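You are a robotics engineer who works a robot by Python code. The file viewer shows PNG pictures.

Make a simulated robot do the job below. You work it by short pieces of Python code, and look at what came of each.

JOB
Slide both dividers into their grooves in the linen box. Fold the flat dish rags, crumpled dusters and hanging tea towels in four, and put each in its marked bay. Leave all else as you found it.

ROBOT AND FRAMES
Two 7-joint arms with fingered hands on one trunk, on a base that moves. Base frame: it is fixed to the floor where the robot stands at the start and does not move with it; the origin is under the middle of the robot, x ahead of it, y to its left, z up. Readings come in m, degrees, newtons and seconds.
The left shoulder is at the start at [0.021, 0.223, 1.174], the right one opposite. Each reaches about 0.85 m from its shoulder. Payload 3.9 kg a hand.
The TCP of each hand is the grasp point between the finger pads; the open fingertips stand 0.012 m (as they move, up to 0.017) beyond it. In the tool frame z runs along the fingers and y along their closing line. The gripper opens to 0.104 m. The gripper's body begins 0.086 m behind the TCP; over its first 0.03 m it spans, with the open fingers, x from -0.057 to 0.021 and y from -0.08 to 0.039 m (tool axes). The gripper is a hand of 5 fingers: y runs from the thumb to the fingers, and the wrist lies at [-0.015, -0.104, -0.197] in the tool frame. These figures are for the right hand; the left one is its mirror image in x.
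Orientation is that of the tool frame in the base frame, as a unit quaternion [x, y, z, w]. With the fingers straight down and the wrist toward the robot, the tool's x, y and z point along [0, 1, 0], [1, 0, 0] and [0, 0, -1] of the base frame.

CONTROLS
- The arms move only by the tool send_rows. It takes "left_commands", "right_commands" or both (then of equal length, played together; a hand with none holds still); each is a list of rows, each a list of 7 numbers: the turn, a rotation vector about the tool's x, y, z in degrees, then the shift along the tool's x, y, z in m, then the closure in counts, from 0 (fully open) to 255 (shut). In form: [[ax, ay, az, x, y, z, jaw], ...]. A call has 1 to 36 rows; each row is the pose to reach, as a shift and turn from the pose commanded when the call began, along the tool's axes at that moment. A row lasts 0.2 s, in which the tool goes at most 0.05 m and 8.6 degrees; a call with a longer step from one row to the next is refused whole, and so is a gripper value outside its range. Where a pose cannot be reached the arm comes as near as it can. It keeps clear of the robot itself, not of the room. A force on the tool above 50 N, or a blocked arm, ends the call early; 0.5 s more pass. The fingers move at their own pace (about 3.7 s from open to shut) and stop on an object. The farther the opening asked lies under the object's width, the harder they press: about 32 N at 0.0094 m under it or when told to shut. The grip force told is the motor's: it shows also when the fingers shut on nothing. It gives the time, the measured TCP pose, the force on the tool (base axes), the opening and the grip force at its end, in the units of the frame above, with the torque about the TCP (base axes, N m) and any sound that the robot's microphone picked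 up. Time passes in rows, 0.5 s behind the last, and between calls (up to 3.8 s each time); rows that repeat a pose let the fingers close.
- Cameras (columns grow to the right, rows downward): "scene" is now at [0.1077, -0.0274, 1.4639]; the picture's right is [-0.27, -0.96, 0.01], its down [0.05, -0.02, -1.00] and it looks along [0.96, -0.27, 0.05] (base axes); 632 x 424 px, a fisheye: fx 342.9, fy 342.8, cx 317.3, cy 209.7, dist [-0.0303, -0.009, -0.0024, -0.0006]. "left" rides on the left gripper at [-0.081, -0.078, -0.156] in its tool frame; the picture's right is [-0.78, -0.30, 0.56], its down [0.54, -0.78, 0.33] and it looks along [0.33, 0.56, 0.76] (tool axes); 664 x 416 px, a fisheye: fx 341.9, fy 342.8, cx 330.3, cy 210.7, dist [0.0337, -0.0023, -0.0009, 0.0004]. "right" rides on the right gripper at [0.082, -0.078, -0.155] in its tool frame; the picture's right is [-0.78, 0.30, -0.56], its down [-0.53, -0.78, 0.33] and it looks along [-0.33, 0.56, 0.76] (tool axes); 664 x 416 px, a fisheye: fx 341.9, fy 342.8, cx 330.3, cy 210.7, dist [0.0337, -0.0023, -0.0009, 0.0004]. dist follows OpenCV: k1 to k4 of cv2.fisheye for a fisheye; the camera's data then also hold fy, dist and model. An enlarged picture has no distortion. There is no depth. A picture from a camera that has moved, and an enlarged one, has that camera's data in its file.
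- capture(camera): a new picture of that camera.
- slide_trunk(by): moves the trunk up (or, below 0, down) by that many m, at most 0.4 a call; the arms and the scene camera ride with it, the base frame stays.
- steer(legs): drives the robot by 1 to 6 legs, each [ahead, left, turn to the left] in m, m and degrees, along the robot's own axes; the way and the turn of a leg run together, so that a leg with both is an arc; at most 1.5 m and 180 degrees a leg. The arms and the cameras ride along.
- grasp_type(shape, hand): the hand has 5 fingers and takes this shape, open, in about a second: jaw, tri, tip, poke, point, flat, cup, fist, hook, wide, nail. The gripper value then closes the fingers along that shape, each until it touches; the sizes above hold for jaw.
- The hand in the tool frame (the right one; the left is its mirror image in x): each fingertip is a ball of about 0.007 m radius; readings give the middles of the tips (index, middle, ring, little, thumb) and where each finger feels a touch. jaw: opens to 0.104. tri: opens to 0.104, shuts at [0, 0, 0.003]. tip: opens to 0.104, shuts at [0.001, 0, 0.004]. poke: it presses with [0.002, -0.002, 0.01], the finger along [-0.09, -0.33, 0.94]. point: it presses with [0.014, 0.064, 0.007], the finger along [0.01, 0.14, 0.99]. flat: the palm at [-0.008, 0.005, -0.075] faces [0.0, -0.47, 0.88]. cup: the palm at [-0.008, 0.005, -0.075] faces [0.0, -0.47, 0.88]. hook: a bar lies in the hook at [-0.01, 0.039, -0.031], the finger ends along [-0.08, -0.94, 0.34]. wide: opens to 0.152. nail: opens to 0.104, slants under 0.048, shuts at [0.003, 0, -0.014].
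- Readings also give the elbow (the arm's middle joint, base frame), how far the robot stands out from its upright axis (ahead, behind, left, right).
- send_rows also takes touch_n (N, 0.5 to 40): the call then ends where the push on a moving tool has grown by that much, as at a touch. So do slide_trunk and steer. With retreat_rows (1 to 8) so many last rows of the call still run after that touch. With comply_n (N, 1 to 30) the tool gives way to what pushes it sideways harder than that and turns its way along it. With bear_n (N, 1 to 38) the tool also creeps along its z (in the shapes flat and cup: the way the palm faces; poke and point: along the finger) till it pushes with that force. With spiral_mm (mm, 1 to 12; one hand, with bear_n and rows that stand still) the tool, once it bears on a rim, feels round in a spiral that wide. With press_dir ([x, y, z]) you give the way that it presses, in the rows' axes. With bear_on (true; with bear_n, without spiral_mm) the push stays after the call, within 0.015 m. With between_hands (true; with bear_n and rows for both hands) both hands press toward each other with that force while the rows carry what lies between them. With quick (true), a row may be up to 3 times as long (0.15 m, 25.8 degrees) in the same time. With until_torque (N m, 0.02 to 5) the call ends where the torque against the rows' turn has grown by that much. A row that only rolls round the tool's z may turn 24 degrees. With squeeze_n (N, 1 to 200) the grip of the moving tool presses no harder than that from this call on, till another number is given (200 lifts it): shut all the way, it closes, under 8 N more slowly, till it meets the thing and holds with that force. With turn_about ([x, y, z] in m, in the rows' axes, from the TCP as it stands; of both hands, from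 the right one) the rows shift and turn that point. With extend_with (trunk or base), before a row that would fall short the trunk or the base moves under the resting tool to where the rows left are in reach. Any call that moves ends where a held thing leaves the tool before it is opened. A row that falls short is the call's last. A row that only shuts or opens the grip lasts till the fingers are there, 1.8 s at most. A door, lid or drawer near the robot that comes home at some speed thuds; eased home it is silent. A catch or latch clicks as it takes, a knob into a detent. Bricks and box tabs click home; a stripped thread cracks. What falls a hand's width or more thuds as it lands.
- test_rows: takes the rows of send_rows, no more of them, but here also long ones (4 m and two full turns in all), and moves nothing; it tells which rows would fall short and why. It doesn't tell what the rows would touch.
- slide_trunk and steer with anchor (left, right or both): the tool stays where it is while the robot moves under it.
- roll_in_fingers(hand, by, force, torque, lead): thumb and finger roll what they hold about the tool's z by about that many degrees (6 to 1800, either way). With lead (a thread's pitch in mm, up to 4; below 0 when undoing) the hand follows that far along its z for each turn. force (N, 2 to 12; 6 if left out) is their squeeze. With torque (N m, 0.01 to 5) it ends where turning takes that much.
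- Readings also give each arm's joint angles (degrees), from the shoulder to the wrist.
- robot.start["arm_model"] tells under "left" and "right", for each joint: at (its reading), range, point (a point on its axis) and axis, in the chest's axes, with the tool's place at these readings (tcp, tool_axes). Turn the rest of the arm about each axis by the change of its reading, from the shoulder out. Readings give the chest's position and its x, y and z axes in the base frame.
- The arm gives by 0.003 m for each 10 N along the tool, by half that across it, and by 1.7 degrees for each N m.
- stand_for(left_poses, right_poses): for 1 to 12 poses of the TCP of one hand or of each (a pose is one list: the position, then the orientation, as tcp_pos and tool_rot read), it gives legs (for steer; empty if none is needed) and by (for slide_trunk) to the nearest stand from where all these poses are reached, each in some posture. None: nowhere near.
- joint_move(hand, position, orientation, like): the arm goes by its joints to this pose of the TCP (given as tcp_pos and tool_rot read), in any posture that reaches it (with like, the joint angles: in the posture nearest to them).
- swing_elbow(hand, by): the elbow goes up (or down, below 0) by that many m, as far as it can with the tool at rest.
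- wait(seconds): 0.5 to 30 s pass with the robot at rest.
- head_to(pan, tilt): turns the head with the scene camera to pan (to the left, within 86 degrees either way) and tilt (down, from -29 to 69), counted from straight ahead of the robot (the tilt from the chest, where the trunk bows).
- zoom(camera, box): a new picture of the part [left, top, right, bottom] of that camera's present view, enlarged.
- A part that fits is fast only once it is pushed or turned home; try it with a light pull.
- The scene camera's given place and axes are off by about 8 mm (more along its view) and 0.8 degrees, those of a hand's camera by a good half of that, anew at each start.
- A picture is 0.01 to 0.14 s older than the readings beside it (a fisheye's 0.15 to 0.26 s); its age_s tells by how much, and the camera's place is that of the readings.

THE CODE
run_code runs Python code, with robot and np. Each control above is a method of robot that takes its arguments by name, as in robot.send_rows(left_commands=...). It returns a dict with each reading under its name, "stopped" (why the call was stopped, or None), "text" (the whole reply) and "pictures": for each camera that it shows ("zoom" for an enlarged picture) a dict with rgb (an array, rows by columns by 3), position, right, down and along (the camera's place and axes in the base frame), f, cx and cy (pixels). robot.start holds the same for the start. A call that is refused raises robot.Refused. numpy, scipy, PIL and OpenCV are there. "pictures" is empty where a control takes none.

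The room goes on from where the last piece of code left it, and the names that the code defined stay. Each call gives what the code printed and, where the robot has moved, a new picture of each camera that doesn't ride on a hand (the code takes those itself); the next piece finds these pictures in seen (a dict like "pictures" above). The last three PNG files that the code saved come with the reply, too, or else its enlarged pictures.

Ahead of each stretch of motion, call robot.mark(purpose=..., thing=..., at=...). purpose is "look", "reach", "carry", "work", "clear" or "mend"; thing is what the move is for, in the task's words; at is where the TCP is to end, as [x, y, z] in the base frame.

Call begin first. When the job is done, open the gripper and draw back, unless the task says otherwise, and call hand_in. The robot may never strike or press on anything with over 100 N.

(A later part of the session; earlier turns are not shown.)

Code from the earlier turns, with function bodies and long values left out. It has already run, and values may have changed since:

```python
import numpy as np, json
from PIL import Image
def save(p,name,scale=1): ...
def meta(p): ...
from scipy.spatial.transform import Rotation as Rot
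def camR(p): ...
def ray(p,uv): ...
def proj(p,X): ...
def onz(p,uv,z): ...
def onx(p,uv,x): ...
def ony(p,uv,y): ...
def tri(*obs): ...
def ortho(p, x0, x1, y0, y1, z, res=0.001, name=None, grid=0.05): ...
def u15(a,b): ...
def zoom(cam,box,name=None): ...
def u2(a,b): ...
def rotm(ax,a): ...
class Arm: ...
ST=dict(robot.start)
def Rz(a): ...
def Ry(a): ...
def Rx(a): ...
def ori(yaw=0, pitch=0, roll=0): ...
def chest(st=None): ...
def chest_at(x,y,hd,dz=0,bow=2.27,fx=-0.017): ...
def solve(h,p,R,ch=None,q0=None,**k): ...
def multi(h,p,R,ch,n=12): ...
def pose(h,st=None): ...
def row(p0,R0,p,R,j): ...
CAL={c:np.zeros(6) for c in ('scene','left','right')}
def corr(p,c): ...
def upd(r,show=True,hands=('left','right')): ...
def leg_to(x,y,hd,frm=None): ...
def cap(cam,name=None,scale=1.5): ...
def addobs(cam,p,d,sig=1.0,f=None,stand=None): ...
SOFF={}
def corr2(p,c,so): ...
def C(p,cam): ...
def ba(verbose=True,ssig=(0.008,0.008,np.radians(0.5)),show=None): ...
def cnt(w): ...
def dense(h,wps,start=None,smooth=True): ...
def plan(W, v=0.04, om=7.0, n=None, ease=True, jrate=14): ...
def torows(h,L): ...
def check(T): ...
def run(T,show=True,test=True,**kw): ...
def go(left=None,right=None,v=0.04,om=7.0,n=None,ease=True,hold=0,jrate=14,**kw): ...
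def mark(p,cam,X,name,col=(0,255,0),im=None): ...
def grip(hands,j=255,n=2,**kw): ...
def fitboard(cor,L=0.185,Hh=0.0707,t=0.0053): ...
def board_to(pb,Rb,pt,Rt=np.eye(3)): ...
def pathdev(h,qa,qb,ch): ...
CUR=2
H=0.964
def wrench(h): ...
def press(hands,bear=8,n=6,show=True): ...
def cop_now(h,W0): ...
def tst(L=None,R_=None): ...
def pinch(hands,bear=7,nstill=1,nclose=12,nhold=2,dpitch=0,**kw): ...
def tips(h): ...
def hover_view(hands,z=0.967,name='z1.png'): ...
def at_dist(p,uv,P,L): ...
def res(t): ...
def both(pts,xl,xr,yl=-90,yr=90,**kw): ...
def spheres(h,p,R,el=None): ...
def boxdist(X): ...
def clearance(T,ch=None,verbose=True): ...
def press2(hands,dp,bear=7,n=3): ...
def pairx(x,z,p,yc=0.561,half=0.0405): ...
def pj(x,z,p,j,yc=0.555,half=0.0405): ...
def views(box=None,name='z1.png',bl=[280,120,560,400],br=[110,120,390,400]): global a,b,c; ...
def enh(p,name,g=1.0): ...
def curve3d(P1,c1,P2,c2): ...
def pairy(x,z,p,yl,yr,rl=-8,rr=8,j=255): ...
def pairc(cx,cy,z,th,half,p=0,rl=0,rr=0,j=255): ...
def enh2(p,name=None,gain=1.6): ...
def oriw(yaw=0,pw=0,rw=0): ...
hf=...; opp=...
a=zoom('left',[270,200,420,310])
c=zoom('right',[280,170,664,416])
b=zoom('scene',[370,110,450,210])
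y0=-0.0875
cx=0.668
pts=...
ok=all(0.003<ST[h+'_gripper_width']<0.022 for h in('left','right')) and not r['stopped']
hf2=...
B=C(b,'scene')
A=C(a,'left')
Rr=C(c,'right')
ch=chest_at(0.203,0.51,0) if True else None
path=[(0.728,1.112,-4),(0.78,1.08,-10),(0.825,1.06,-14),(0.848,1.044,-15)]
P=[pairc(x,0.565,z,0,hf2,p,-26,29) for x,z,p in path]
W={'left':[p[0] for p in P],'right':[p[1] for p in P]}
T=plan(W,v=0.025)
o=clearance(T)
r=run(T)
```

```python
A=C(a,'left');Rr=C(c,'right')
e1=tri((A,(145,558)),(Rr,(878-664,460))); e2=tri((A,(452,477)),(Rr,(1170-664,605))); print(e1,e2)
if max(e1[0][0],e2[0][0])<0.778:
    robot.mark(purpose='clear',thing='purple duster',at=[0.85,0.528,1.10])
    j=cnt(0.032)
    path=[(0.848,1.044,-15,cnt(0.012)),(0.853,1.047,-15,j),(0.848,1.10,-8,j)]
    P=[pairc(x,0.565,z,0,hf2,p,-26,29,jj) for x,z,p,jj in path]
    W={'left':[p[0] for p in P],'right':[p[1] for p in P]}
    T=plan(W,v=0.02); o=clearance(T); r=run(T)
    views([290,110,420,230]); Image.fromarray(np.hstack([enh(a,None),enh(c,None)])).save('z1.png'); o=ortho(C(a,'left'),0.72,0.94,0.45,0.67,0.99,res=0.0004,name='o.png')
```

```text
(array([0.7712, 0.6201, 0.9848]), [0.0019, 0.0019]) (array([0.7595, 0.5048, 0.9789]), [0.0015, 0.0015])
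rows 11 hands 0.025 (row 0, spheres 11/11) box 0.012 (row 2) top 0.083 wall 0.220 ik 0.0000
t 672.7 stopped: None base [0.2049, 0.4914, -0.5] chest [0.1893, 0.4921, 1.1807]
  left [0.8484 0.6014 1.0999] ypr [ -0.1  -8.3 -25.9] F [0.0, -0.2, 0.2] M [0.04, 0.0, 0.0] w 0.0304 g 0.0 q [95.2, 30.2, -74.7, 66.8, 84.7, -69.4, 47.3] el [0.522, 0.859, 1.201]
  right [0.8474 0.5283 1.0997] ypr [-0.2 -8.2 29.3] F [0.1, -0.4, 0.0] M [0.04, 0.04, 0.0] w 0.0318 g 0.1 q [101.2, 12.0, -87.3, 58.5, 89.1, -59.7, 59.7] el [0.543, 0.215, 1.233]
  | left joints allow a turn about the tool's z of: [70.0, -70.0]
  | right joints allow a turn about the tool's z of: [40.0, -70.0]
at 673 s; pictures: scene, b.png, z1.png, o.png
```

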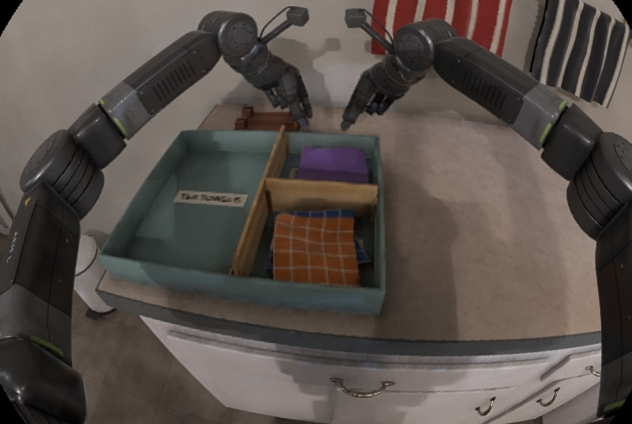

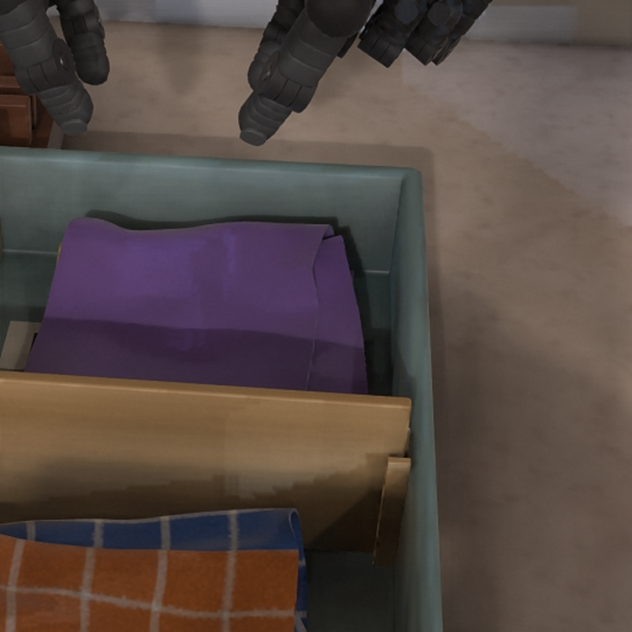

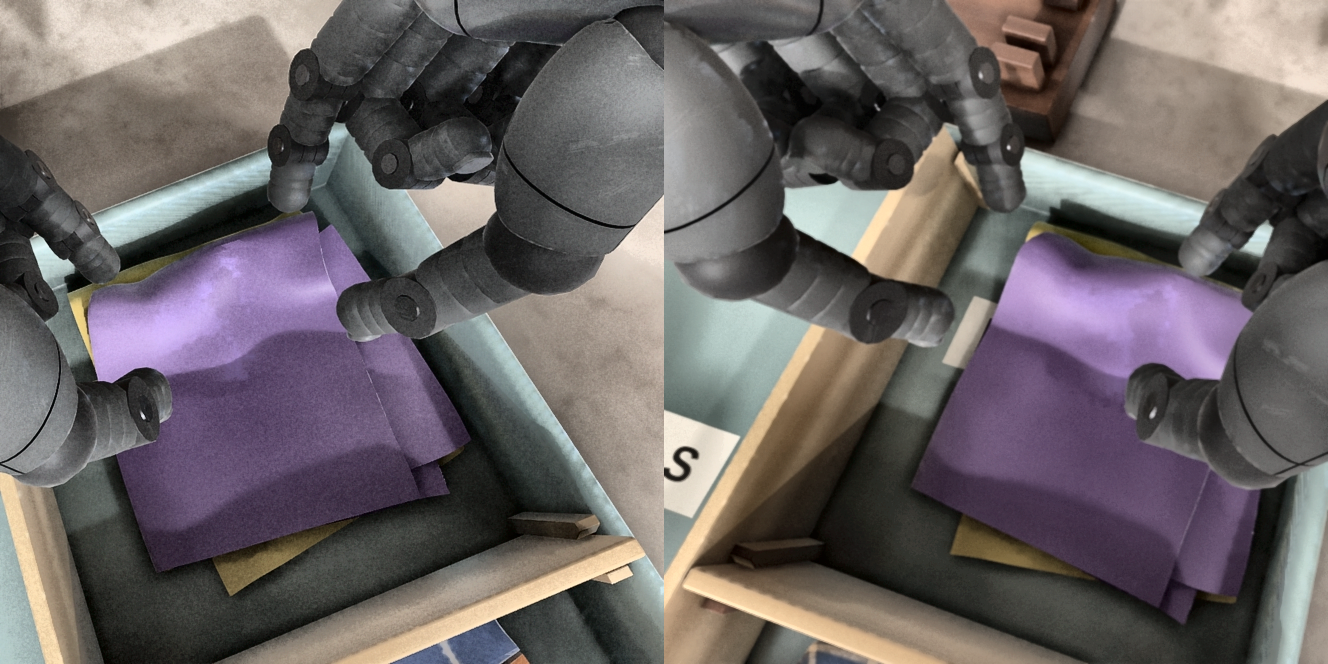

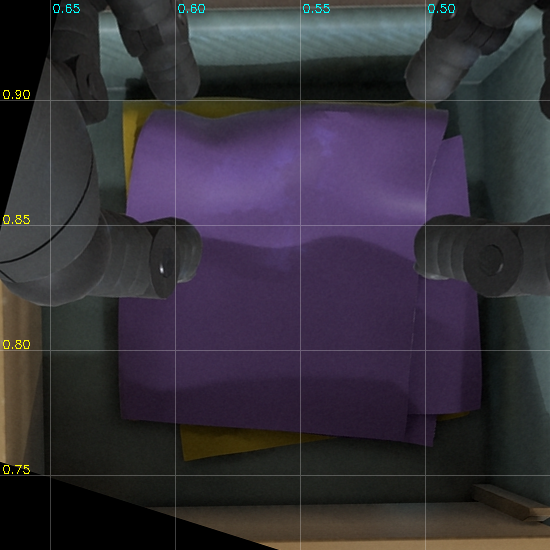

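```python
robot.mark(purpose='look',thing='tea towels on the rail',at=pose('right')[0].tolist())
r=upd(robot.head_to(pan=-14,tilt=17),False)
s1=cap('scene','s.png',2)
print(r['text'])
```

```text
t: 674.0
left_tcp_pos: [0.8484, 0.6013, 1.0998]
left_tool_rot: [0.676, 0.698, -0.208, 0.108]
left_wrist_force: [-0.1, -0.2, 0.3]
left_moment: [0.05, -0.01, 0.01]
left_gripper_width: 0.0304
left_grasp_force: 0.1
left_shape: tip
left_fingertips: [[0.0, 0.0222, 0.0047], [0.0075, -0.003, -0.0486], [0.0248, -0.007, -0.0558], [0.0357, -0.007, -0.0619], [0.0001, -0.0238, 0.0036]]
left_joint angles: [95.2, 30.2, -74.7, 66.8, 84.7, -69.4, 47.3]
left_elbow: [0.522, 0.859, 1.201]
right_tcp_pos: [0.8475, 0.5282, 1.0997]
right_tool_rot: [0.697, 0.668, 0.13, -0.227]
right_wrist_force: [0.2, -0.3, 0.0]
right_moment: [0.04, 0.05, 0.0]
right_gripper_width: 0.0318
right_grasp_force: 0.0
right_shape: tip
right_fingertips: [[-0.0003, 0.0235, 0.0041], [-0.008, -0.004, -0.0467], [-0.0253, -0.0059, -0.0541], [-0.0369, -0.0084, -0.0623], [-0.0004, -0.0238, 0.0033]]
right_joint angles: [101.2, 12.0, -87.3, 58.5, 89.1, -59.7, 59.7]
right_elbow: [0.543, 0.215, 1.233]
trunk travel left (down, up): [-0.296, 0.096]
robot x, y, heading: [0.2049, 0.4914, -0.5]
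stands out: [0.69, 0.37, 0.45, 0.34]
chest position: [0.1893, 0.492, 1.1807]
chest axes: [[0.9992, -0.0113, -0.0376], [0.0113, 0.9999, -0.0007], [0.0376, 0.0003, 0.9993]]
head pan, tilt: [-14.0, 17.0]
at 674 s; pictures: scene, s.png
```

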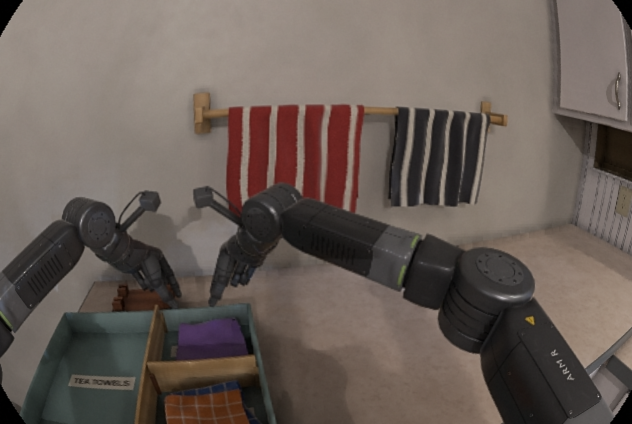

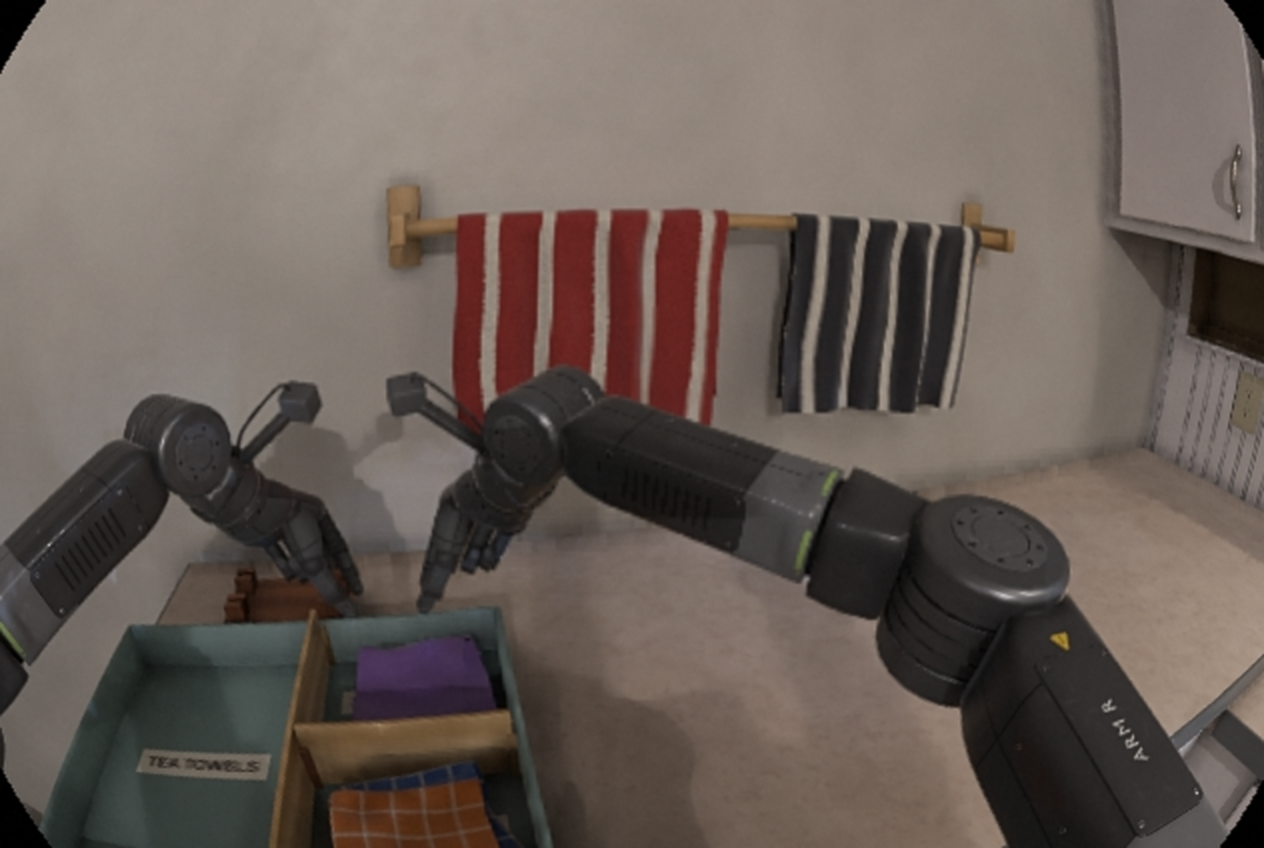

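```python
zs1=zoom('scene',[370,85,520,225],'b.png'); zs2=zoom('scene',[185,80,385,230],'a.png')
al=cap('left','l.png',2)
```

```text
at 674 s; pictures: b.png, a.png, l.png
```

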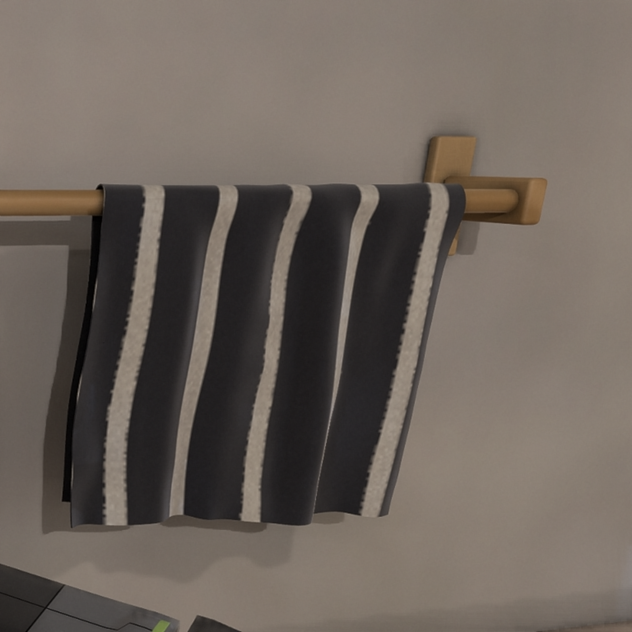

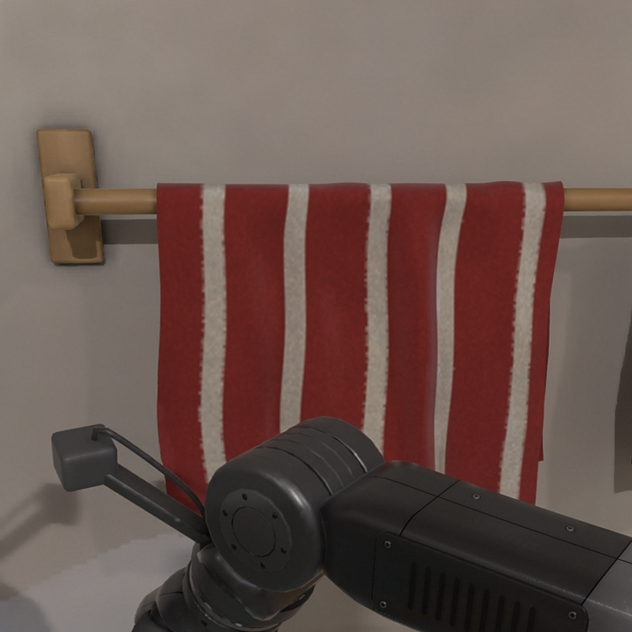

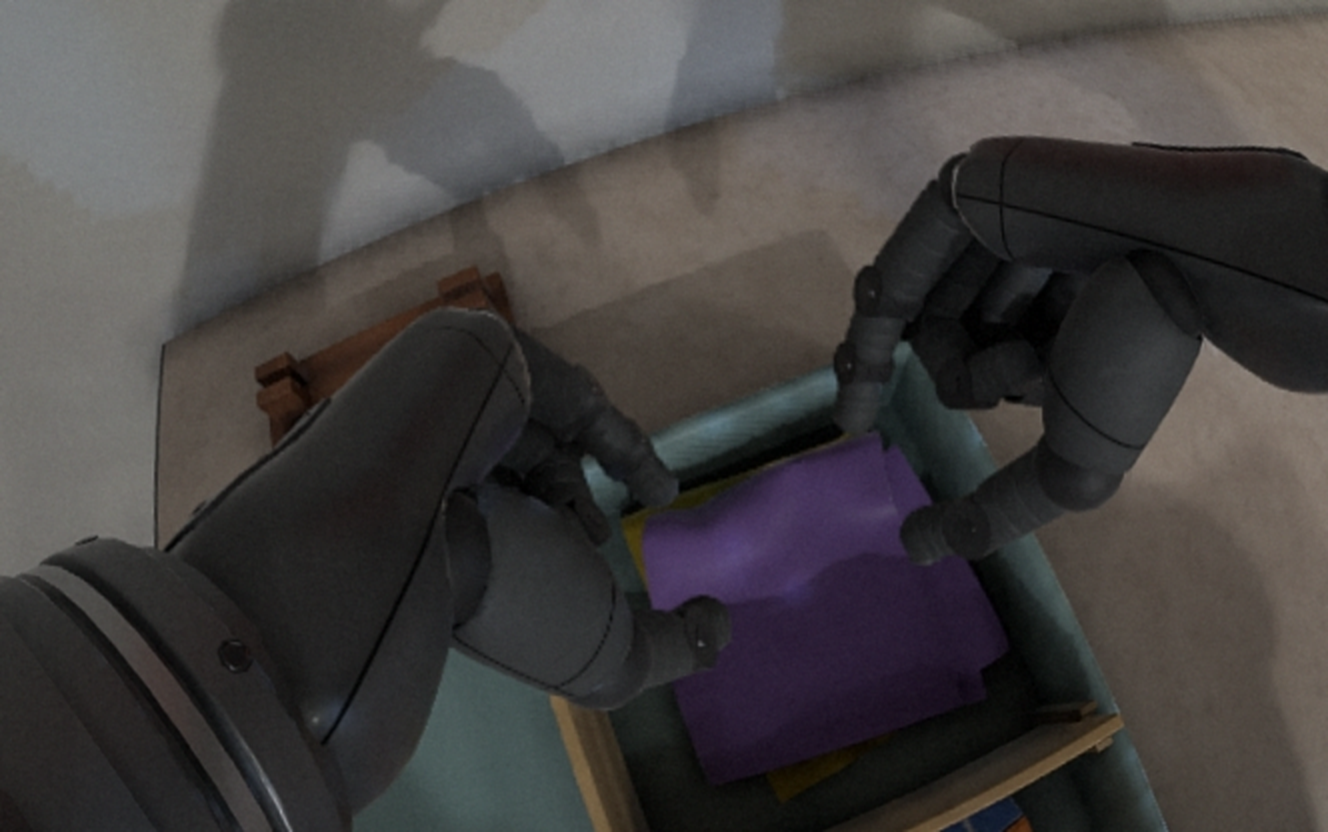

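```python
print(CUR,SOFF,CAL)
Z1=C(zs1,'scene'); Z2=C(zs2,'scene')
for x in(1.055,1.07,1.085):
    print('x',x)
    print(' black TL',onx(Z1,(103,184),x),'TR',onx(Z1,(464,185),x),'BL',onx(Z1,(71,526),x),'BR',onx(Z1,(388,514),x),'backBL',onx(Z1,(63,501),x))
    print(' red TL',onx(Z2,(158,183),x),'TR',onx(Z2,(562,181),x),'backBR',onx(Z2,(543,460),x),'rail top/bot',onx(Z2,(120,189),x),onx(Z2,(120,214),x))
print(robot.start['arm_model']['left'])
print(robot.start['text'])
```

```text
2 {0: array([ 0.0008, -0.0016, -0.0028])} {'scene': array([ 0.002 , -0.0067,  0.0024, -0.0038, -0.0065, -0.0102]), 'left': array([ 0.0037, -0.0029,  0.0053, -0.0018, -0.0015, -0.0082]), 'right': array([-0.001 , -0.0023, -0.0021,  0.0029,  0.0021, -0.0066])}
x 1.055
 black TL [1.055  0.082  1.4219] TR [ 1.055  -0.2233  1.421 ] BL [1.055  0.0854 1.1683] BR [ 1.055  -0.2073  1.1563] backBL [1.055  0.0938 1.1893]
 red TL [1.055  0.4738 1.4219] TR [1.055  0.1718 1.4232] backBR [1.055  0.1767 1.1985] rail top/bot [1.055  0.4996 1.418 ] [1.055  0.5012 1.4013]
x 1.07
 black TL [1.07   0.0741 1.4215] TR [ 1.07   -0.2373  1.4206] BL [1.07   0.0776 1.1629] BR [ 1.07   -0.221   1.1505] backBL [1.07   0.0862 1.1842]
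 red TL [1.07   0.4738 1.4216] TR [1.07   0.1657 1.4229] backBR [1.07   0.1707 1.1936] rail top/bot [1.07   0.5002 1.4175] [1.07   0.5018 1.4005]
x 1.085
 black TL [1.085  0.0662 1.4212] TR [ 1.085  -0.2513  1.4202] BL [1.085  0.0698 1.1574] BR [ 1.085  -0.2347  1.1448] backBL [1.085  0.0786 1.1792]
 red TL [1.085  0.4739 1.4212] TR [1.085  0.1597 1.4225] backBR [1.085  0.1648 1.1887] rail top/bot [1.085  0.5008 1.4171] [1.085  0.5024 1.3997]
{'at': [151.03, 14.22, -106.2, 45.42, 112.25, -97.49, 29.79], 'range': [[-66.0, 170.0], [-23.0, 147.0], [-147.0, 147.0], [2.0, 144.0], [-164.0, 164.0], [-115.0, 115.0], [-172.0, 172.0]], 'point': [[0.0393, 0.1543, 0.0005], [0.0393, 0.2238, 0.0005], [0.0853, 0.248, 0.0838], [0.2, 0.2858, 0.2798], [0.2582, 0.255, 0.3534], [0.3784, 0.1542, 0.4864], [0.4133, 0.1542, 0.4439]], 'axis': [[0.0, -1.0, 0.0006], [-0.8752, 0.0003, 0.4838], [-0.4689, -0.2462, -0.8482], [0.8073, 0.2702, -0.5247], [-0.5844, 0.4901, -0.6467], [-0.382, -0.8693, -0.3136], [-0.6336, -0.0007, 0.7737]], 'slides': [False, False, False, False, False, False, False], 'tcp': [0.4908, 0.1392, 0.2936], 'tool_axes': [[-0.0027, 1.0, -0.0013], [0.9992, 0.0027, 0.0404], [0.0404, -0.0012, -0.9992]]}
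t: 0.0
left_tcp_pos: [0.485, 0.1374, 1.448]
left_tool_rot: [0.706, 0.708, 0.0, 0.0]
left_wrist_force: [0.0, 0.0, 0.0]
left_moment: [0.0, 0.0, 0.0]
left_gripper_width: 0.1037
left_grasp_force: 0.1
left_shape: jaw
left_fingertips: [[-0.0061, 0.0582, 0.0032], [0.011, 0.0593, 0.0041], [0.0281, 0.0601, 0.0003], [0.0429, 0.0569, -0.0194], [0.0, -0.0596, 0.0019]]
left_joint angles: [151.0, 14.2, -106.2, 45.4, 112.3, -97.5, 29.8]
left_elbow: [0.193, 0.285, 1.447]
right_tcp_pos: [0.4179, -0.2505, 1.4512]
right_tool_rot: [0.708, 0.707, 0.001, -0.001]
right_wrist_force: [0.0, 0.0, 0.0]
right_moment: [0.0, 0.0, 0.0]
right_gripper_width: 0.1037
right_grasp_force: 0.1
right_shape: jaw
right_fingertips: [[0.0057, 0.0579, 0.0035], [-0.0109, 0.0589, 0.0047], [-0.0281, 0.059, 0.0001], [-0.0432, 0.0572, -0.0192], [-0.0002, -0.0593, 0.0016]]
right_joint angles: [-21.3, 146.7, 74.0, 62.7, 111.4, -101.9, 28.3]
right_elbow: [0.14, -0.387, 1.432]
trunk travel left (down, up): [-0.289, 0.102]
robot x, y, heading: [-0.0012, 0.001, 0.0]
stands out: [0.56, 0.37, 0.36, 0.46]
chest position: [-0.018, -0.0007, 1.1748]
chest axes: [[0.9992, 0.0, -0.0396], [0.0, 1.0, 0.0006], [0.0396, -0.0006, 0.9992]]
head pan, tilt: [-15.7, -5.1]
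at 674 s; pictures: none, as the robot has not moved
```

```python
def cori(h,al,phi,dip=0):
    # fingers toward +x; al: tool z leans from +x toward the cloth's inside; phi: 0 = from the side edge, 90 = from below; dip: whole hand nose-down
    s=1 if h=='right' else -1
    u=np.array([0,s*np.cos(np.radians(phi)),np.sin(np.radians(phi))]); ex=np.array([1.,0,0]); a_=np.radians(al)
    z=np.cos(a_)*ex+np.sin(a_)*u; y=np.sin(a_)*ex-np.cos(a_)*u
    return Ry(dip)@np.c_[np.cross(y,z),y,z]
for bx in(0.205,0.22):
  ch=chest_at(bx,0.32,0)
  for al,phi in[(28,0),(40,0),(50,0),(35,30),(45,30),(35,45),(45,45),(40,90)]:
    out=[]
    for h,y in(('left',0.455),('right',0.19)):
        R=cori(h,al,phi); p=np.array([1.06,y,1.17]); w=p+R@np.array([0.015 if h=='left' else -0.015,-0.104,-0.197])
        q,e,a_,el=solve(h,p,R,ch); out.append((np.round(q).astype(int).tolist(),round(e,4),round(a_,1),w.round(3).tolist()))
    print(bx,al,phi,out)
for x in(1.06,1.09,1.12):
    r=robot.stand_for(left_poses=[[x,0.455,1.17,*Rot.from_matrix(cori('left',40,20)).as_quat()]],right_poses=[[x,0.19,1.17,*Rot.from_matrix(cori('right',40,20)).as_quat()]]); print(x,r['text'])
```

```text
0.205 28 0 [([75, -8, -1, 33, -50, -22, 137], np.float64(0.0), np.float64(0.0), [0.837, 0.456, 1.155]), ([75, -8, -4, 32, -51, -23, 140], np.float64(0.0), np.float64(0.0), [0.837, 0.189, 1.155])]
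0.205 40 0 [([75, 0, -13, 32, -4, -15, 106], np.float64(0.0), np.float64(0.0), [0.842, 0.502, 1.155]), ([75, -1, -13, 32, -7, -15, 108], np.float64(0.0), np.float64(0.0), [0.842, 0.143, 1.155])]
0.205 50 0 [([84, 8, -51, 22, 88, -7, 54], np.float64(0.0), np.float64(0.0), [0.854, 0.539, 1.155]), ([91, 10, -93, 22, 76, 2, 106], np.float64(0.0001), np.float64(0.0), [0.854, 0.106, 1.155])]
0.205 35 30 [([75, -14, 26, 32, -30, -13, 121], np.float64(0.0), np.float64(0.0), [0.839, 0.472, 1.143]), ([76, -15, 27, 32, -33, -12, 123], np.float64(0.0), np.float64(0.0), [0.839, 0.173, 1.143])]
0.205 45 30 [([75, -2, -7, 26, 28, -5, 98], np.float64(0.0), np.float64(0.0), [0.847, 0.504, 1.124]), ([75, -3, -6, 26, 24, -5, 100], np.float64(0.0), np.float64(0.0), [0.847, 0.141, 1.124])]
0.205 35 45 [([78, -18, 41, 32, -29, -10, 120], np.float64(0.0), np.float64(0.0), [0.839, 0.464, 1.14]), ([78, -19, 44, 31, -33, -9, 120], np.float64(0.0), np.float64(0.0), [0.839, 0.181, 1.14])]
0.205 45 45 [([75, -5, -1, 24, 36, -2, 99], np.float64(0.0), np.float64(0.0), [0.847, 0.491, 1.113]), ([75, -5, 0, 23, 32, -1, 101], np.float64(0.0), np.float64(0.0), [0.847, 0.154, 1.113])]
0.205 40 90 [([80, -18, 49, 23, 22, 0, 107], np.float64(0.0), np.float64(0.0), [0.842, 0.44, 1.123]), ([80, -18, 48, 22, 22, 1, 108], np.float64(0.0), np.float64(0.0), [0.842, 0.205, 1.123])]
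0.22 28 0 [([70, -7, -6, 43, -41, -27, 130], np.float64(0.0), np.float64(0.0), [0.837, 0.456, 1.155]), ([70, -7, -8, 42, -41, -28, 133], np.float64(0.0), np.float64(0.0), [0.837, 0.189, 1.155])]
0.22 40 0 [([71, 1, -14, 43, -4, -21, 107], np.float64(0.0), np.float64(0.0), [0.842, 0.502, 1.155]), ([71, 1, -15, 43, -5, -21, 109], np.float64(0.0), np.float64(0.0), [0.842, 0.143, 1.155])]
0.22 50 0 [([77, 11, -41, 36, 43, -12, 90], np.float64(0.0), np.float64(0.0), [0.854, 0.539, 1.155]), ([78, 11, -42, 36, 40, -12, 94], np.float64(0.0), np.float64(0.0), [0.854, 0.106, 1.155])]
0.22 35 30 [([69, -12, 14, 43, -23, -19, 124], np.float64(0.0), np.float64(0.0), [0.839, 0.472, 1.143]), ([70, -13, 15, 42, -25, -19, 126], np.float64(0.0), np.float64(0.0), [0.839, 0.173, 1.143])]
0.22 45 30 [([69, -3, -2, 39, 16, -12, 104], np.float64(0.0), np.float64(0.0), [0.847, 0.504, 1.124]), ([69, -4, -1, 38, 14, -12, 106], np.float64(0.0), np.float64(0.0), [0.847, 0.141, 1.124])]
0.22 35 45 [([71, -17, 26, 42, -23, -17, 127], np.float64(0.0), np.float64(0.0), [0.839, 0.464, 1.14]), ([71, -18, 28, 42, -26, -17, 128], np.float64(0.0), np.float64(0.0), [0.839, 0.181, 1.14])]
0.22 45 45 [([69, -8, 8, 37, 19, -9, 105], np.float64(0.0), np.float64(0.0), [0.847, 0.491, 1.113]), ([69, -9, 9, 37, 17, -9, 106], np.float64(0.0), np.float64(0.0), [0.847, 0.154, 1.113])]
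0.22 40 90 [([76, -22, 53, 37, 9, -7, 115], np.float64(0.0309), np.float64(2.2), [0.842, 0.44, 1.123]), ([77, -22, 54, 37, 9, -6, 114], np.float64(0.0389), np.float64(2.8), [0.842, 0.205, 1.123])]
1.06 legs: [[0.0, -0.15, 0.0]]
by: -0.2
1.09 legs: None
by: None
1.12 legs: None
by: None
at 674 s; pictures: scene
```

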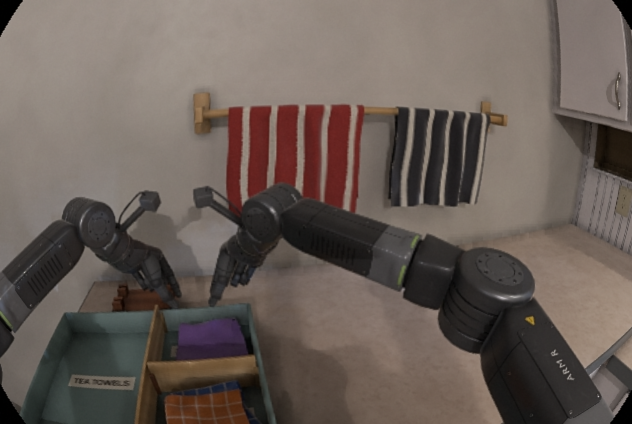

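```python
for al,phi in[(35,0),(40,20),(45,30),(50,20)]:
  for x in(1.05,1.06,1.07,1.08,1.09):
    L=[((0.85,0.65,1.17),cori('left',al,phi)),((x,0.4914+0.135,1.17),cori('left',al,phi))]
    R_=[((0.85,0.35,1.17),cori('right',al,phi)),((x,0.4914-0.135,1.17),cori('right',al,phi))]
    print(al,phi,x,tst(L,R_)[:330])
```

```text
35 0 1.05 every row is in reach
35 0 1.06 every row is in reach
35 0 1.07 every row is in reach
35 0 1.08 right hand would fall short: row 2 (row 2: joint 7 at its end (1 is at the shoulder); short by 0.006 m and 0.0 degrees; the last pose is in reach with the trunk moved by -0.05 m; with extend_with the robot looks for a place from which the rows are in reach)
35 0 1.09 left hand would fall short: row 2 (row 2: joint 7 at its end (1 is at the shoulder); short by 0.011 m and 0.0 degrees; the last pose is in reach with the trunk moved by -0.05 m; with extend_with the robot looks for a place from which the rows are in reach) / right hand would fall short: row 2 (row 2: the arm is stretched; short 
40 20 1.05 every row is in reach
40 20 1.06 every row is in reach
40 20 1.07 every row is in reach
40 20 1.08 left hand would fall short: row 2 (row 2: the arm is stretched; short by 0.006 m and 0.0 degrees; the last pose is in reach with the trunk moved by -0.05 m; with extend_with the robot looks for a place from which the rows are in reach) / right hand would fall short: row 2 (row 2: the arm is stretched; short by 0.01 m and 0.0 deg
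40 20 1.09 left hand would fall short: row 2 (row 2: the arm is stretched; short by 0.017 m and 0.0 degrees; the last pose is in reach with the trunk moved by -0.05 m; with extend_with the robot looks for a place from which the rows are in reach) / right hand would fall short: row 2 (row 2: the arm is stretched; short by 0.021 m and 0.0 de
45 30 1.05 every row is in reach
45 30 1.06 every row is in reach
45 30 1.07 right hand would fall short: row 2 (row 2: the arm is stretched; short by 0.005 m and 0.0 degrees; the last pose is in reach with the trunk moved by -0.05 m; with extend_with the robot looks for a place from which the rows are in reach)
45 30 1.08 left hand would fall short: row 2 (row 2: the arm is stretched; short by 0.009 m and 0.0 degrees; the last pose is in reach with the trunk moved by -0.05 m; with extend_with the robot looks for a place from which the rows are in reach) / right hand would fall short: row 2 (row 2: the arm is stretched; short by 0.015 m and 0.0 de
45 30 1.09 left hand would fall short: row 2 (row 2: the arm is stretched; short by 0.02 m and 0.0 degrees; the last pose is in reach with the trunk moved by -0.1 m; with extend_with the robot looks for a place from which the rows are in reach) / right hand would fall short: row 2 (row 2: the arm is stretched; short by 0.025 m and 0.0 degr
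50 20 1.05 every row is in reach
50 20 1.06 every row is in reach
50 20 1.07 left hand would fall short: row 2 (row 2: the arm is stretched; short by 0.004 m and 0.0 degrees; the last pose is in reach with the trunk moved by -0.05 m; with extend_with the robot looks for a place from which the rows are in reach) / right hand would fall short: row 2 (row 2: the arm is stretched; short by 0.01 m and 0.0 deg
50 20 1.08 left hand would fall short: row 2 (row 2: the arm is stretched; short by 0.015 m and 0.0 degrees; the last pose is in reach with the trunk moved by -0.05 m; with extend_with the robot looks for a place from which the rows are in reach) / right hand would fall short: row 2 (row 2: the arm is stretched; short by 0.02 m and 0.0 deg
50 20 1.09 left hand would fall short: row 2 (row 2: the arm is stretched; short by 0.024 m and 0.0 degrees; the last pose is in reach with the trunk moved by -0.1 m; with extend_with the robot looks for a place from which the rows are in reach) / right hand would fall short: row 2 (row 2: the arm is stretched; short by 0.03 m and 0.0 degr
at 674 s; pictures: scene
```

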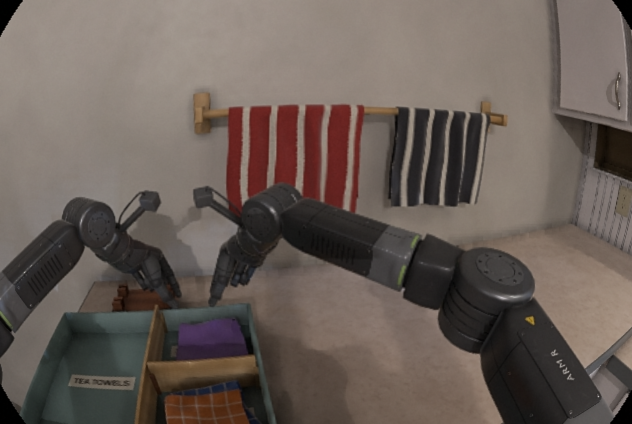

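```python
robot.mark(purpose='reach',thing='red tea towel, lower corners',at=[1.06,0.19,1.17])
r=upd(robot.steer(legs=[leg_to(0.21,0.28,0)]))
r=upd(robot.head_to(pan=0,tilt=30),False)
s2=cap('scene','s.png',2); zs3=zoom('scene',[215,0,395,180],'b.png'); zs4=zoom('scene',[370,0,530,160],'a.png')
```

```text
t 676.2 stopped: None base [0.2124, 0.276, -0.0] chest [0.1939, 0.2773, 1.1807]
  left [0.8514 0.3948 1.1   ] ypr [  0.6  -8.3 -25.9] F [0.1, -0.5, 0.4] M [0.08, 0.04, 0.01] w 0.0304 g 0.1 q [95.2, 30.2, -74.7, 66.8, 84.7, -69.4, 47.3] el [0.522, 0.649, 1.201]
  right [0.8517 0.3213 1.1002] ypr [ 0.5 -8.2 29.4] F [0.0, -0.2, 0.0] M [0.02, 0.02, -0.03] w 0.0318 g 0.0 q [101.2, 12.1, -87.3, 58.5, 89.1, -59.8, 59.7] el [0.551, 0.006, 1.233]
at 677 s; pictures: scene, s.png, b.png, a.png
```

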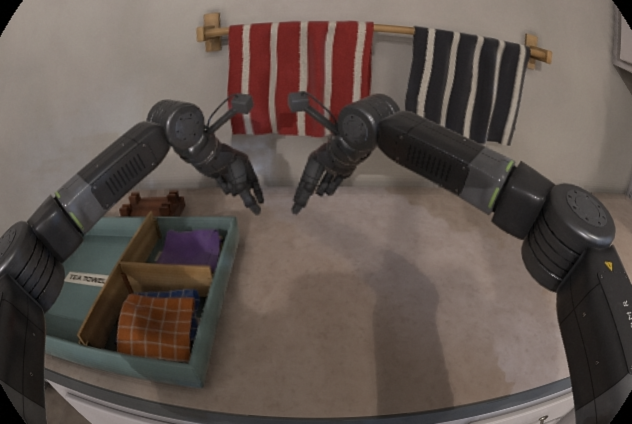

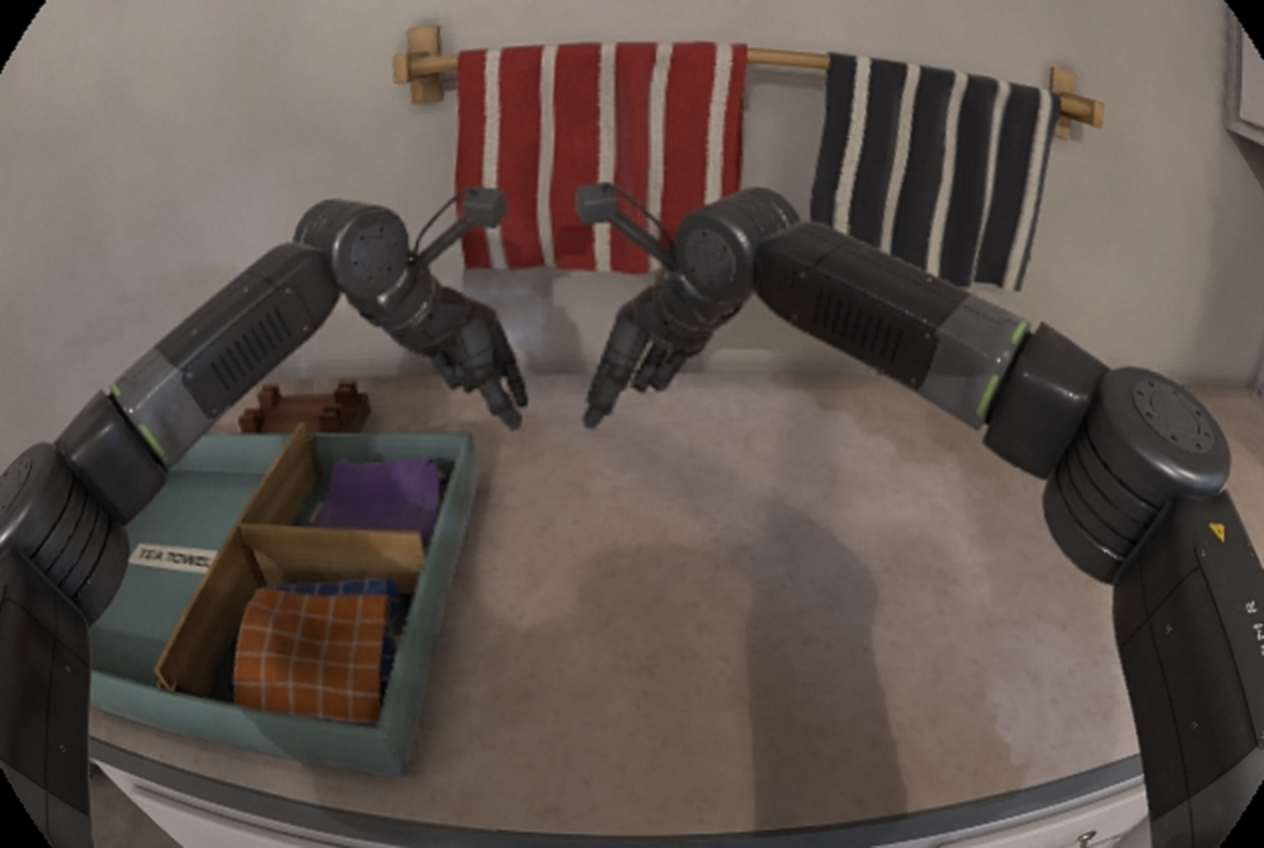

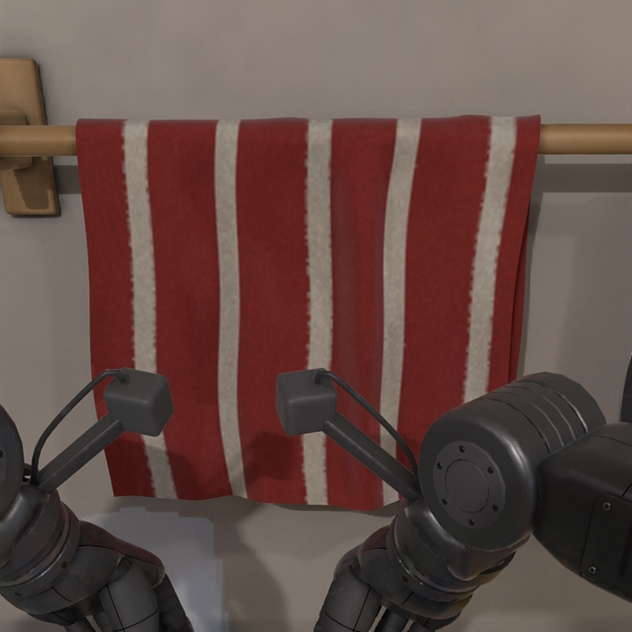

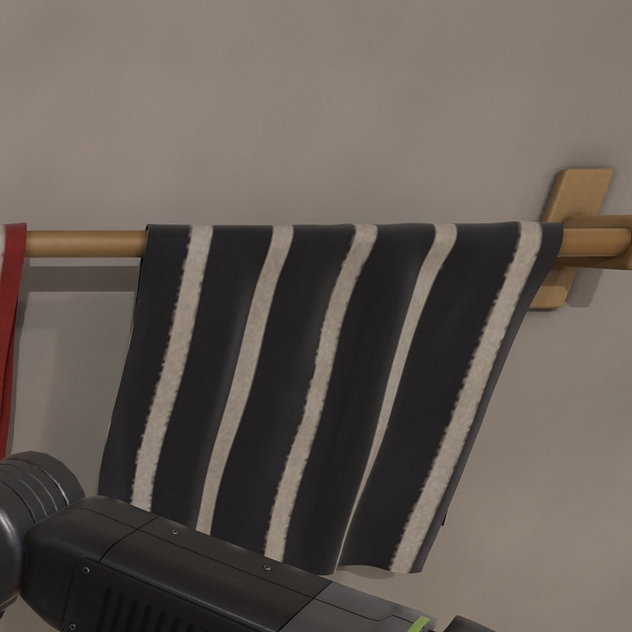

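```python
Z3=C(zs3,'scene'); Z4=C(zs4,'scene')
print('redTL',tri((Z2,(158,183)),(Z3,(77,119))),'redTR',tri((Z2,(562,181)),(Z3,(540,115))))
print('blkTL',tri((Z1,(103,184)),(Z4,(149,224))),'blkTR',tri((Z1,(464,185)),(Z4,(562,223))),'blkBR',tri((Z1,(388,514)),(Z4,(421,571))))
for x in(1.05,1.06,1.07): print('redBL',onx(Z3,(114,496),x),onx(Z3,(375,511),x))
RL=cori('left',42,20); RR=cori('right',42,20); j=cnt(0.05)
def slerp(A,B,t): return Rot.from_rotvec(t*Rot.from_matrix(B@A.T).as_rotvec()).as_matrix()@A
W={'left':[((0.90,0.45,1.12),slerp(pose('left')[1],RL,0.5),j),((0.985,0.49,1.15),RL,j)],'right':[((0.90,0.23,1.12),slerp(pose('right')[1],RR,0.5),j),((0.985,0.16,1.15),RR,j)]}
T=plan(W); o=clearance(T); print(tst(W['left'],W['right']))
for h in T:
    q=ST[h+'_joint angles']
    for p,R,_ in T[h]: q,e,a_,el=solve(h,p,R,q0=q)
    print(h,np.round(q),el)
```

```text
redTL (array([1.0562, 0.474 , 1.4196]), [0.0023, 0.0023]) redTR (array([1.0578, 0.1709, 1.4206]), [0.0026, 0.0026])
blkTL (array([1.0589, 0.0802, 1.4193]), [0.0026, 0.0026]) blkTR (array([ 1.0421, -0.2108,  1.4186]), [0.0027, 0.0027]) blkBR (array([ 1.0472, -0.2005,  1.1571]), [0.0021, 0.0021])
redBL [1.05   0.4842 1.1646] [1.05   0.2781 1.1518]
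redBL [1.06   0.4869 1.1611] [1.06   0.2781 1.1482]
redBL [1.07   0.4897 1.1577] [1.07   0.278  1.1445]
rows 16 hands 0.048 (row 0, spheres 11/11) box -0.047 (row 12) top -0.031 wall 0.143 ik 0.0000
every row is in reach
left [ 52.   5.  -1.  70.  16. -28.  99.] [0.4958 0.5293 0.9852]
right [ 52.  -4.  -4.  69.  -3. -28. 113.] [0.4971 0.0829 0.9862]
at 677 s; pictures: scene
```

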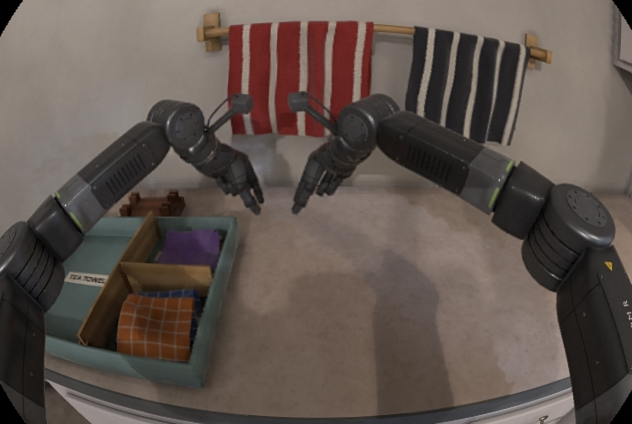

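```python
ch=chest_at(0.201,-0.0128,-0.7,dz=0.006)
q=np.array([99.8,3.2,-73.2,46.1,105.9,-78.4,-47.0])
for d,z,p in pts:
    L,R_=opp(cx,y0+d,z,0,hf,p,5); q,e,a_,el=solve('left',L[0],L[1],ch,q0=q)
print(np.round(q),el,'actual [70.0, 34.2, -57.2, 63.7, 121.1, -70.6, -73.4] el [0.49, 0.373, 1.085]')
q=np.array([112.3,44.6,-88.6,111.7,124.2,-65.0,-24.3])
for d,z,p in pts:
    L,R_=opp(cx,y0+d,z,0,hf,p,5); q,e,a_,el=solve('right',R_[0],R_[1],ch,q0=q)
print(np.round(q),el,'actual [108.7, -2.3, -102.9, 88.1, 108.4, -65.7, -4.4] el [0.531, -0.212, 1.27]')
```

```text
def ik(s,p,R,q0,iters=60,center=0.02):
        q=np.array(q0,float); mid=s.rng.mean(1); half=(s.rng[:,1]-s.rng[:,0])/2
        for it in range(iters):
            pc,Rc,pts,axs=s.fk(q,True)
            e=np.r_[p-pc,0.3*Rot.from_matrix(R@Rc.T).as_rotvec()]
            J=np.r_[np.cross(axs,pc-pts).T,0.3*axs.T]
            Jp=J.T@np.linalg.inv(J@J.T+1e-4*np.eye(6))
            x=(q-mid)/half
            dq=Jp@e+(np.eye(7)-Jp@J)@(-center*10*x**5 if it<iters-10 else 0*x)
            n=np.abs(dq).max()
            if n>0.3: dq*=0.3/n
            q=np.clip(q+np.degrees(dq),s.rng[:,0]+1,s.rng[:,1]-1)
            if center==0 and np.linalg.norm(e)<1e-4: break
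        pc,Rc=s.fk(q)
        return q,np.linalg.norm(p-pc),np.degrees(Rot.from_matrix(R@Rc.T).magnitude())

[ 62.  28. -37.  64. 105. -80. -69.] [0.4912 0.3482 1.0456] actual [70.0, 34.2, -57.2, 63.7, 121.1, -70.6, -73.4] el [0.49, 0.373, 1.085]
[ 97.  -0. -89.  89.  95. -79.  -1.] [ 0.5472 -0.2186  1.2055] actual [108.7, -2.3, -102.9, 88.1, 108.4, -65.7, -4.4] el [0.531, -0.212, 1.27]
at 677 s; pictures: none, as the robot has not moved
```

```python
for h,q,act in(('left',[99.8,3.2,-73.2,46.1,105.9,-78.4,-47.0],'[70.0, 34.2, -57.2, 63.7, 121.1, -70.6, -73.4]'),('right',[112.3,44.6,-88.6,111.7,124.2,-65.0,-24.3],'[108.7, -2.3, -102.9, 88.1, 108.4, -65.7, -4.4]')):
    for d,z,p in pts:
        w=opp(cx,y0+d,z,0,hf,p,5)[h=='right']; q,e,a_,el=solve(h,w[0],w[1],ch,q0=q,center=0)
    print(np.round(q),el,act)
def elbows(T,step=3,center=0):
    for h in T:
        q=ST[h+'_joint angles']; print(h)
        for i,(p,R,_) in enumerate(T[h]):
            q,e,a_,el=solve(h,p,R,q0=q,center=center)
            if i%step==0 or i==len(T[h])-1: print('  ',i,p.round(3),np.round(q),el.round(3),round(e,4))
elbows(T)
```

```text
[ 71.  35. -59.  64. 122. -70. -73.] [0.4922 0.3777 1.088 ] [70.0, 34.2, -57.2, 63.7, 121.1, -70.6, -73.4]
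[ 110.   -2. -104.   89.  110.  -64.   -5.] [ 0.5332 -0.2099  1.2761] [108.7, -2.3, -102.9, 88.1, 108.4, -65.7, -4.4]
left
   0 [0.853 0.4   1.101] [ 94.  32. -74.  68.  84. -67.  49.] [0.521 0.658 1.196] 0.0
   3 [0.869 0.422 1.108] [ 88.  40. -71.  76.  82. -54.  62.] [0.497 0.697 1.168] 0.0
   6 [0.892 0.444 1.117] [ 82.  44. -68.  80.  74. -39.  80.] [0.477 0.719 1.142] 0.0
   9 [0.919 0.462 1.127] [ 74.  44. -62.  81.  53. -28. 107.] [0.47  0.719 1.111] 0.0
   12 [0.954 0.479 1.139] [ 62.  35. -46.  77.  25. -26. 132.] [0.479 0.679 1.054] 0.0
   15 [0.985 0.49  1.15 ] [ 57.  22. -30.  70.   4. -25. 143.] [0.494 0.616 1.017] 0.0
right
   0 [0.854 0.316 1.101] [101.  14. -87.  61.  88. -58.  62.] [ 0.552 -0.005  1.229] 0.0
   3 [0.87  0.278 1.108] [ 97.  26. -87.  74.  78. -44.  82.] [ 0.536 -0.068  1.209] 0.0
   6 [0.892 0.241 1.117] [ 92.  33. -86.  81.  58. -33. 109.] [ 0.519 -0.105  1.181] 0.0
   9 [0.919 0.209 1.127] [ 80.  34. -74.  83.  30. -32. 136.] [ 0.511 -0.112  1.128] 0.0
   12 [0.954 0.18  1.139] [ 68.  28. -58.  78.   6. -33. 155.] [ 0.51  -0.081  1.069] 0.0
   15 [0.985 0.16  1.15 ] [ 63.  18. -45.  69. -13. -32. 168.] [ 0.516 -0.033  1.038] 0.0
at 677 s; pictures: none, as the robot has not moved
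```

```python
def clearance(T,ch=None,verbose=True):
    N=len(next(iter(T.values()))); out=[]; q={h:ST[h+'_joint angles'] for h in('left','right')}
    for i in range(N):
        X={};err=0
        for h in('left','right'):
            p,R=(T[h][i][:2] if h in T else pose(h))
            q[h],e,a,el=solve(h,p,R,ch,q0=q[h],center=0); err=max(err,e); X[h]=spheres(h,p,R,el)
        D=np.linalg.norm(X['left'][:,None,:3]-X['right'][None,:,:3],axis=2)-X['left'][:,None,3]-X['right'][None,:,3]
        k=np.unravel_index(D.argmin(),D.shape); A=np.vstack([X['left'][2:],X['right'][2:]])
        out.append((D.min(),k[0],k[1],min(boxdist(X['left']),boxdist(X['right'])),(A[:,2]-A[:,3]).min()-H,(1.14-A[:,0]-A[:,3]).min(),err))
    o=np.array(out)
    if verbose: i=o[:,0].argmin(); print('rows',N,'hands %.3f (row %d, spheres %d/%d) box %.3f (row %d) top %.3f wall %.3f ik %.4f'%(o[i,0],i,o[i,1],o[i,2],o[:,3].min(),o[:,3].argmin(),o[:,4].min(),o[:,5].min(),o[:,6].max()))
    return o
for al,phi,dip in[(45,0,25),(48,-5,25)]:
    RL=cori('left',al,phi,dip); RR=cori('right',al,phi,dip); j=cnt(0.05)
    W={'left':[((0.91,0.47,1.14),slerp(pose('left')[1],RL,0.6),j),((1.0,0.52,1.17),RL,j),((1.045,0.50,1.185),RL,j),((1.047,0.46,1.185),RL,j)],'right':[((0.91,0.22,1.14),slerp(pose('right')[1],RR,0.6),j),((1.0,0.14,1.17),RR,j),((1.045,0.15,1.175),RR,j),((1.047,0.205,1.175),RR,j)]}
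    T=plan(W); o=clearance(T); print(tst(W['left'],W['right'])); elbows(T)
```

```text
rows 16 hands 0.044 (row 0, spheres 11/11) box 0.080 (row 1) top 0.145 wall 0.078 ik 0.0000
every row is in reach
left
   0 [0.852 0.401 1.102] [ 95.  31. -74.  68.  84. -68.  50.] [0.521 0.657 1.198] 0.0
   3 [0.87  0.431 1.118] [ 92.  38. -72.  73.  81. -60.  65.] [0.502 0.689 1.186] 0.0
   6 [0.902 0.463 1.136] [ 90.  41. -71.  74.  75. -53.  82.] [0.492 0.704 1.176] 0.0
   9 [0.948 0.501 1.154] [ 88.  41. -69.  70.  63. -45. 105.] [0.493 0.702 1.167] 0.0
   12 [1.025 0.514 1.179] [ 92.  26. -67.  42.  66. -40. 101.] [0.535 0.63  1.185] 0.0
   15 [1.047 0.46  1.185] [ 95.  15. -68.  29.  66. -38.  99.] [0.553 0.569 1.201] 0.0
right
   0 [0.853 0.317 1.102] [101.  14. -87.  61.  88. -58.  63.] [ 0.552 -0.003  1.231] 0.0
   3 [0.87  0.276 1.118] [101.  23. -89.  71.  80. -51.  84.] [ 0.539 -0.054  1.228] 0.0
   6 [0.902 0.231 1.136] [100.  29. -89.  75.  70. -46. 105.] [ 0.528 -0.083  1.221] 0.0
   9 [0.948 0.171 1.156] [ 98.  31. -87.  72.  56. -43. 129.] [ 0.522 -0.097  1.209] 0.0
   12 [1.025 0.143 1.173] [ 97.  20. -85.  46.  62. -37. 123.] [ 0.547 -0.036  1.208] 0.0
   15 [1.047 0.205 1.175] [ 97.   5. -84.  25.  67. -34. 115.] [0.56  0.051 1.213] 0.0
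rows 15 hands 0.045 (row 0, spheres 11/11) box 0.080 (row 1) top 0.146 wall 0.073 ik 0.0000
every row is in reach
left
   0 [0.853 0.401 1.102] [ 95.  31. -74.  68.  84. -68.  50.] [0.521 0.658 1.198] 0.0
   3 [0.873 0.434 1.12 ] [ 92.  38. -72.  72.  81. -60.  64.] [0.503 0.689 1.186] 0.0
   6 [0.909 0.469 1.139] [ 90.  40. -70.  71.  76. -52.  79.] [0.494 0.701 1.177] 0.0
   9 [0.966 0.512 1.159] [ 88.  38. -69.  63.  67. -43.  99.] [0.501 0.691 1.169] 0.0
   12 [1.046 0.495 1.185] [ 96.  13. -63.  16.  80. -39.  73.] [0.554 0.561 1.213] 0.0
   14 [1.047 0.46  1.185] [ 96.  12. -66.  19.  76. -38.  80.] [0.556 0.551 1.211] 0.0
right
   0 [0.853 0.316 1.103] [101.  14. -87.  61.  88. -58.  63.] [ 0.552 -0.003  1.231] 0.0
   3 [0.873 0.272 1.12 ] [101.  24. -88.  71.  81. -51.  83.] [ 0.539 -0.055  1.227] 0.0
   6 [0.909 0.221 1.139] [100.  29. -88.  73.  72. -45. 102.] [ 0.527 -0.085  1.22 ] 0.0
   9 [0.966 0.154 1.162] [ 97.  31. -86.  66.  61. -40. 122.] [ 0.525 -0.092  1.208] 0.0
   12 [1.046 0.154 1.175] [ 97.  10. -80.  25.  78. -34.  95.] [0.558 0.018 1.212] 0.0
   14 [1.047 0.205 1.175] [ 98.   2. -81.  18.  77. -34.  97.] [0.56  0.065 1.216] 0.0
at 677 s; pictures: scene
```

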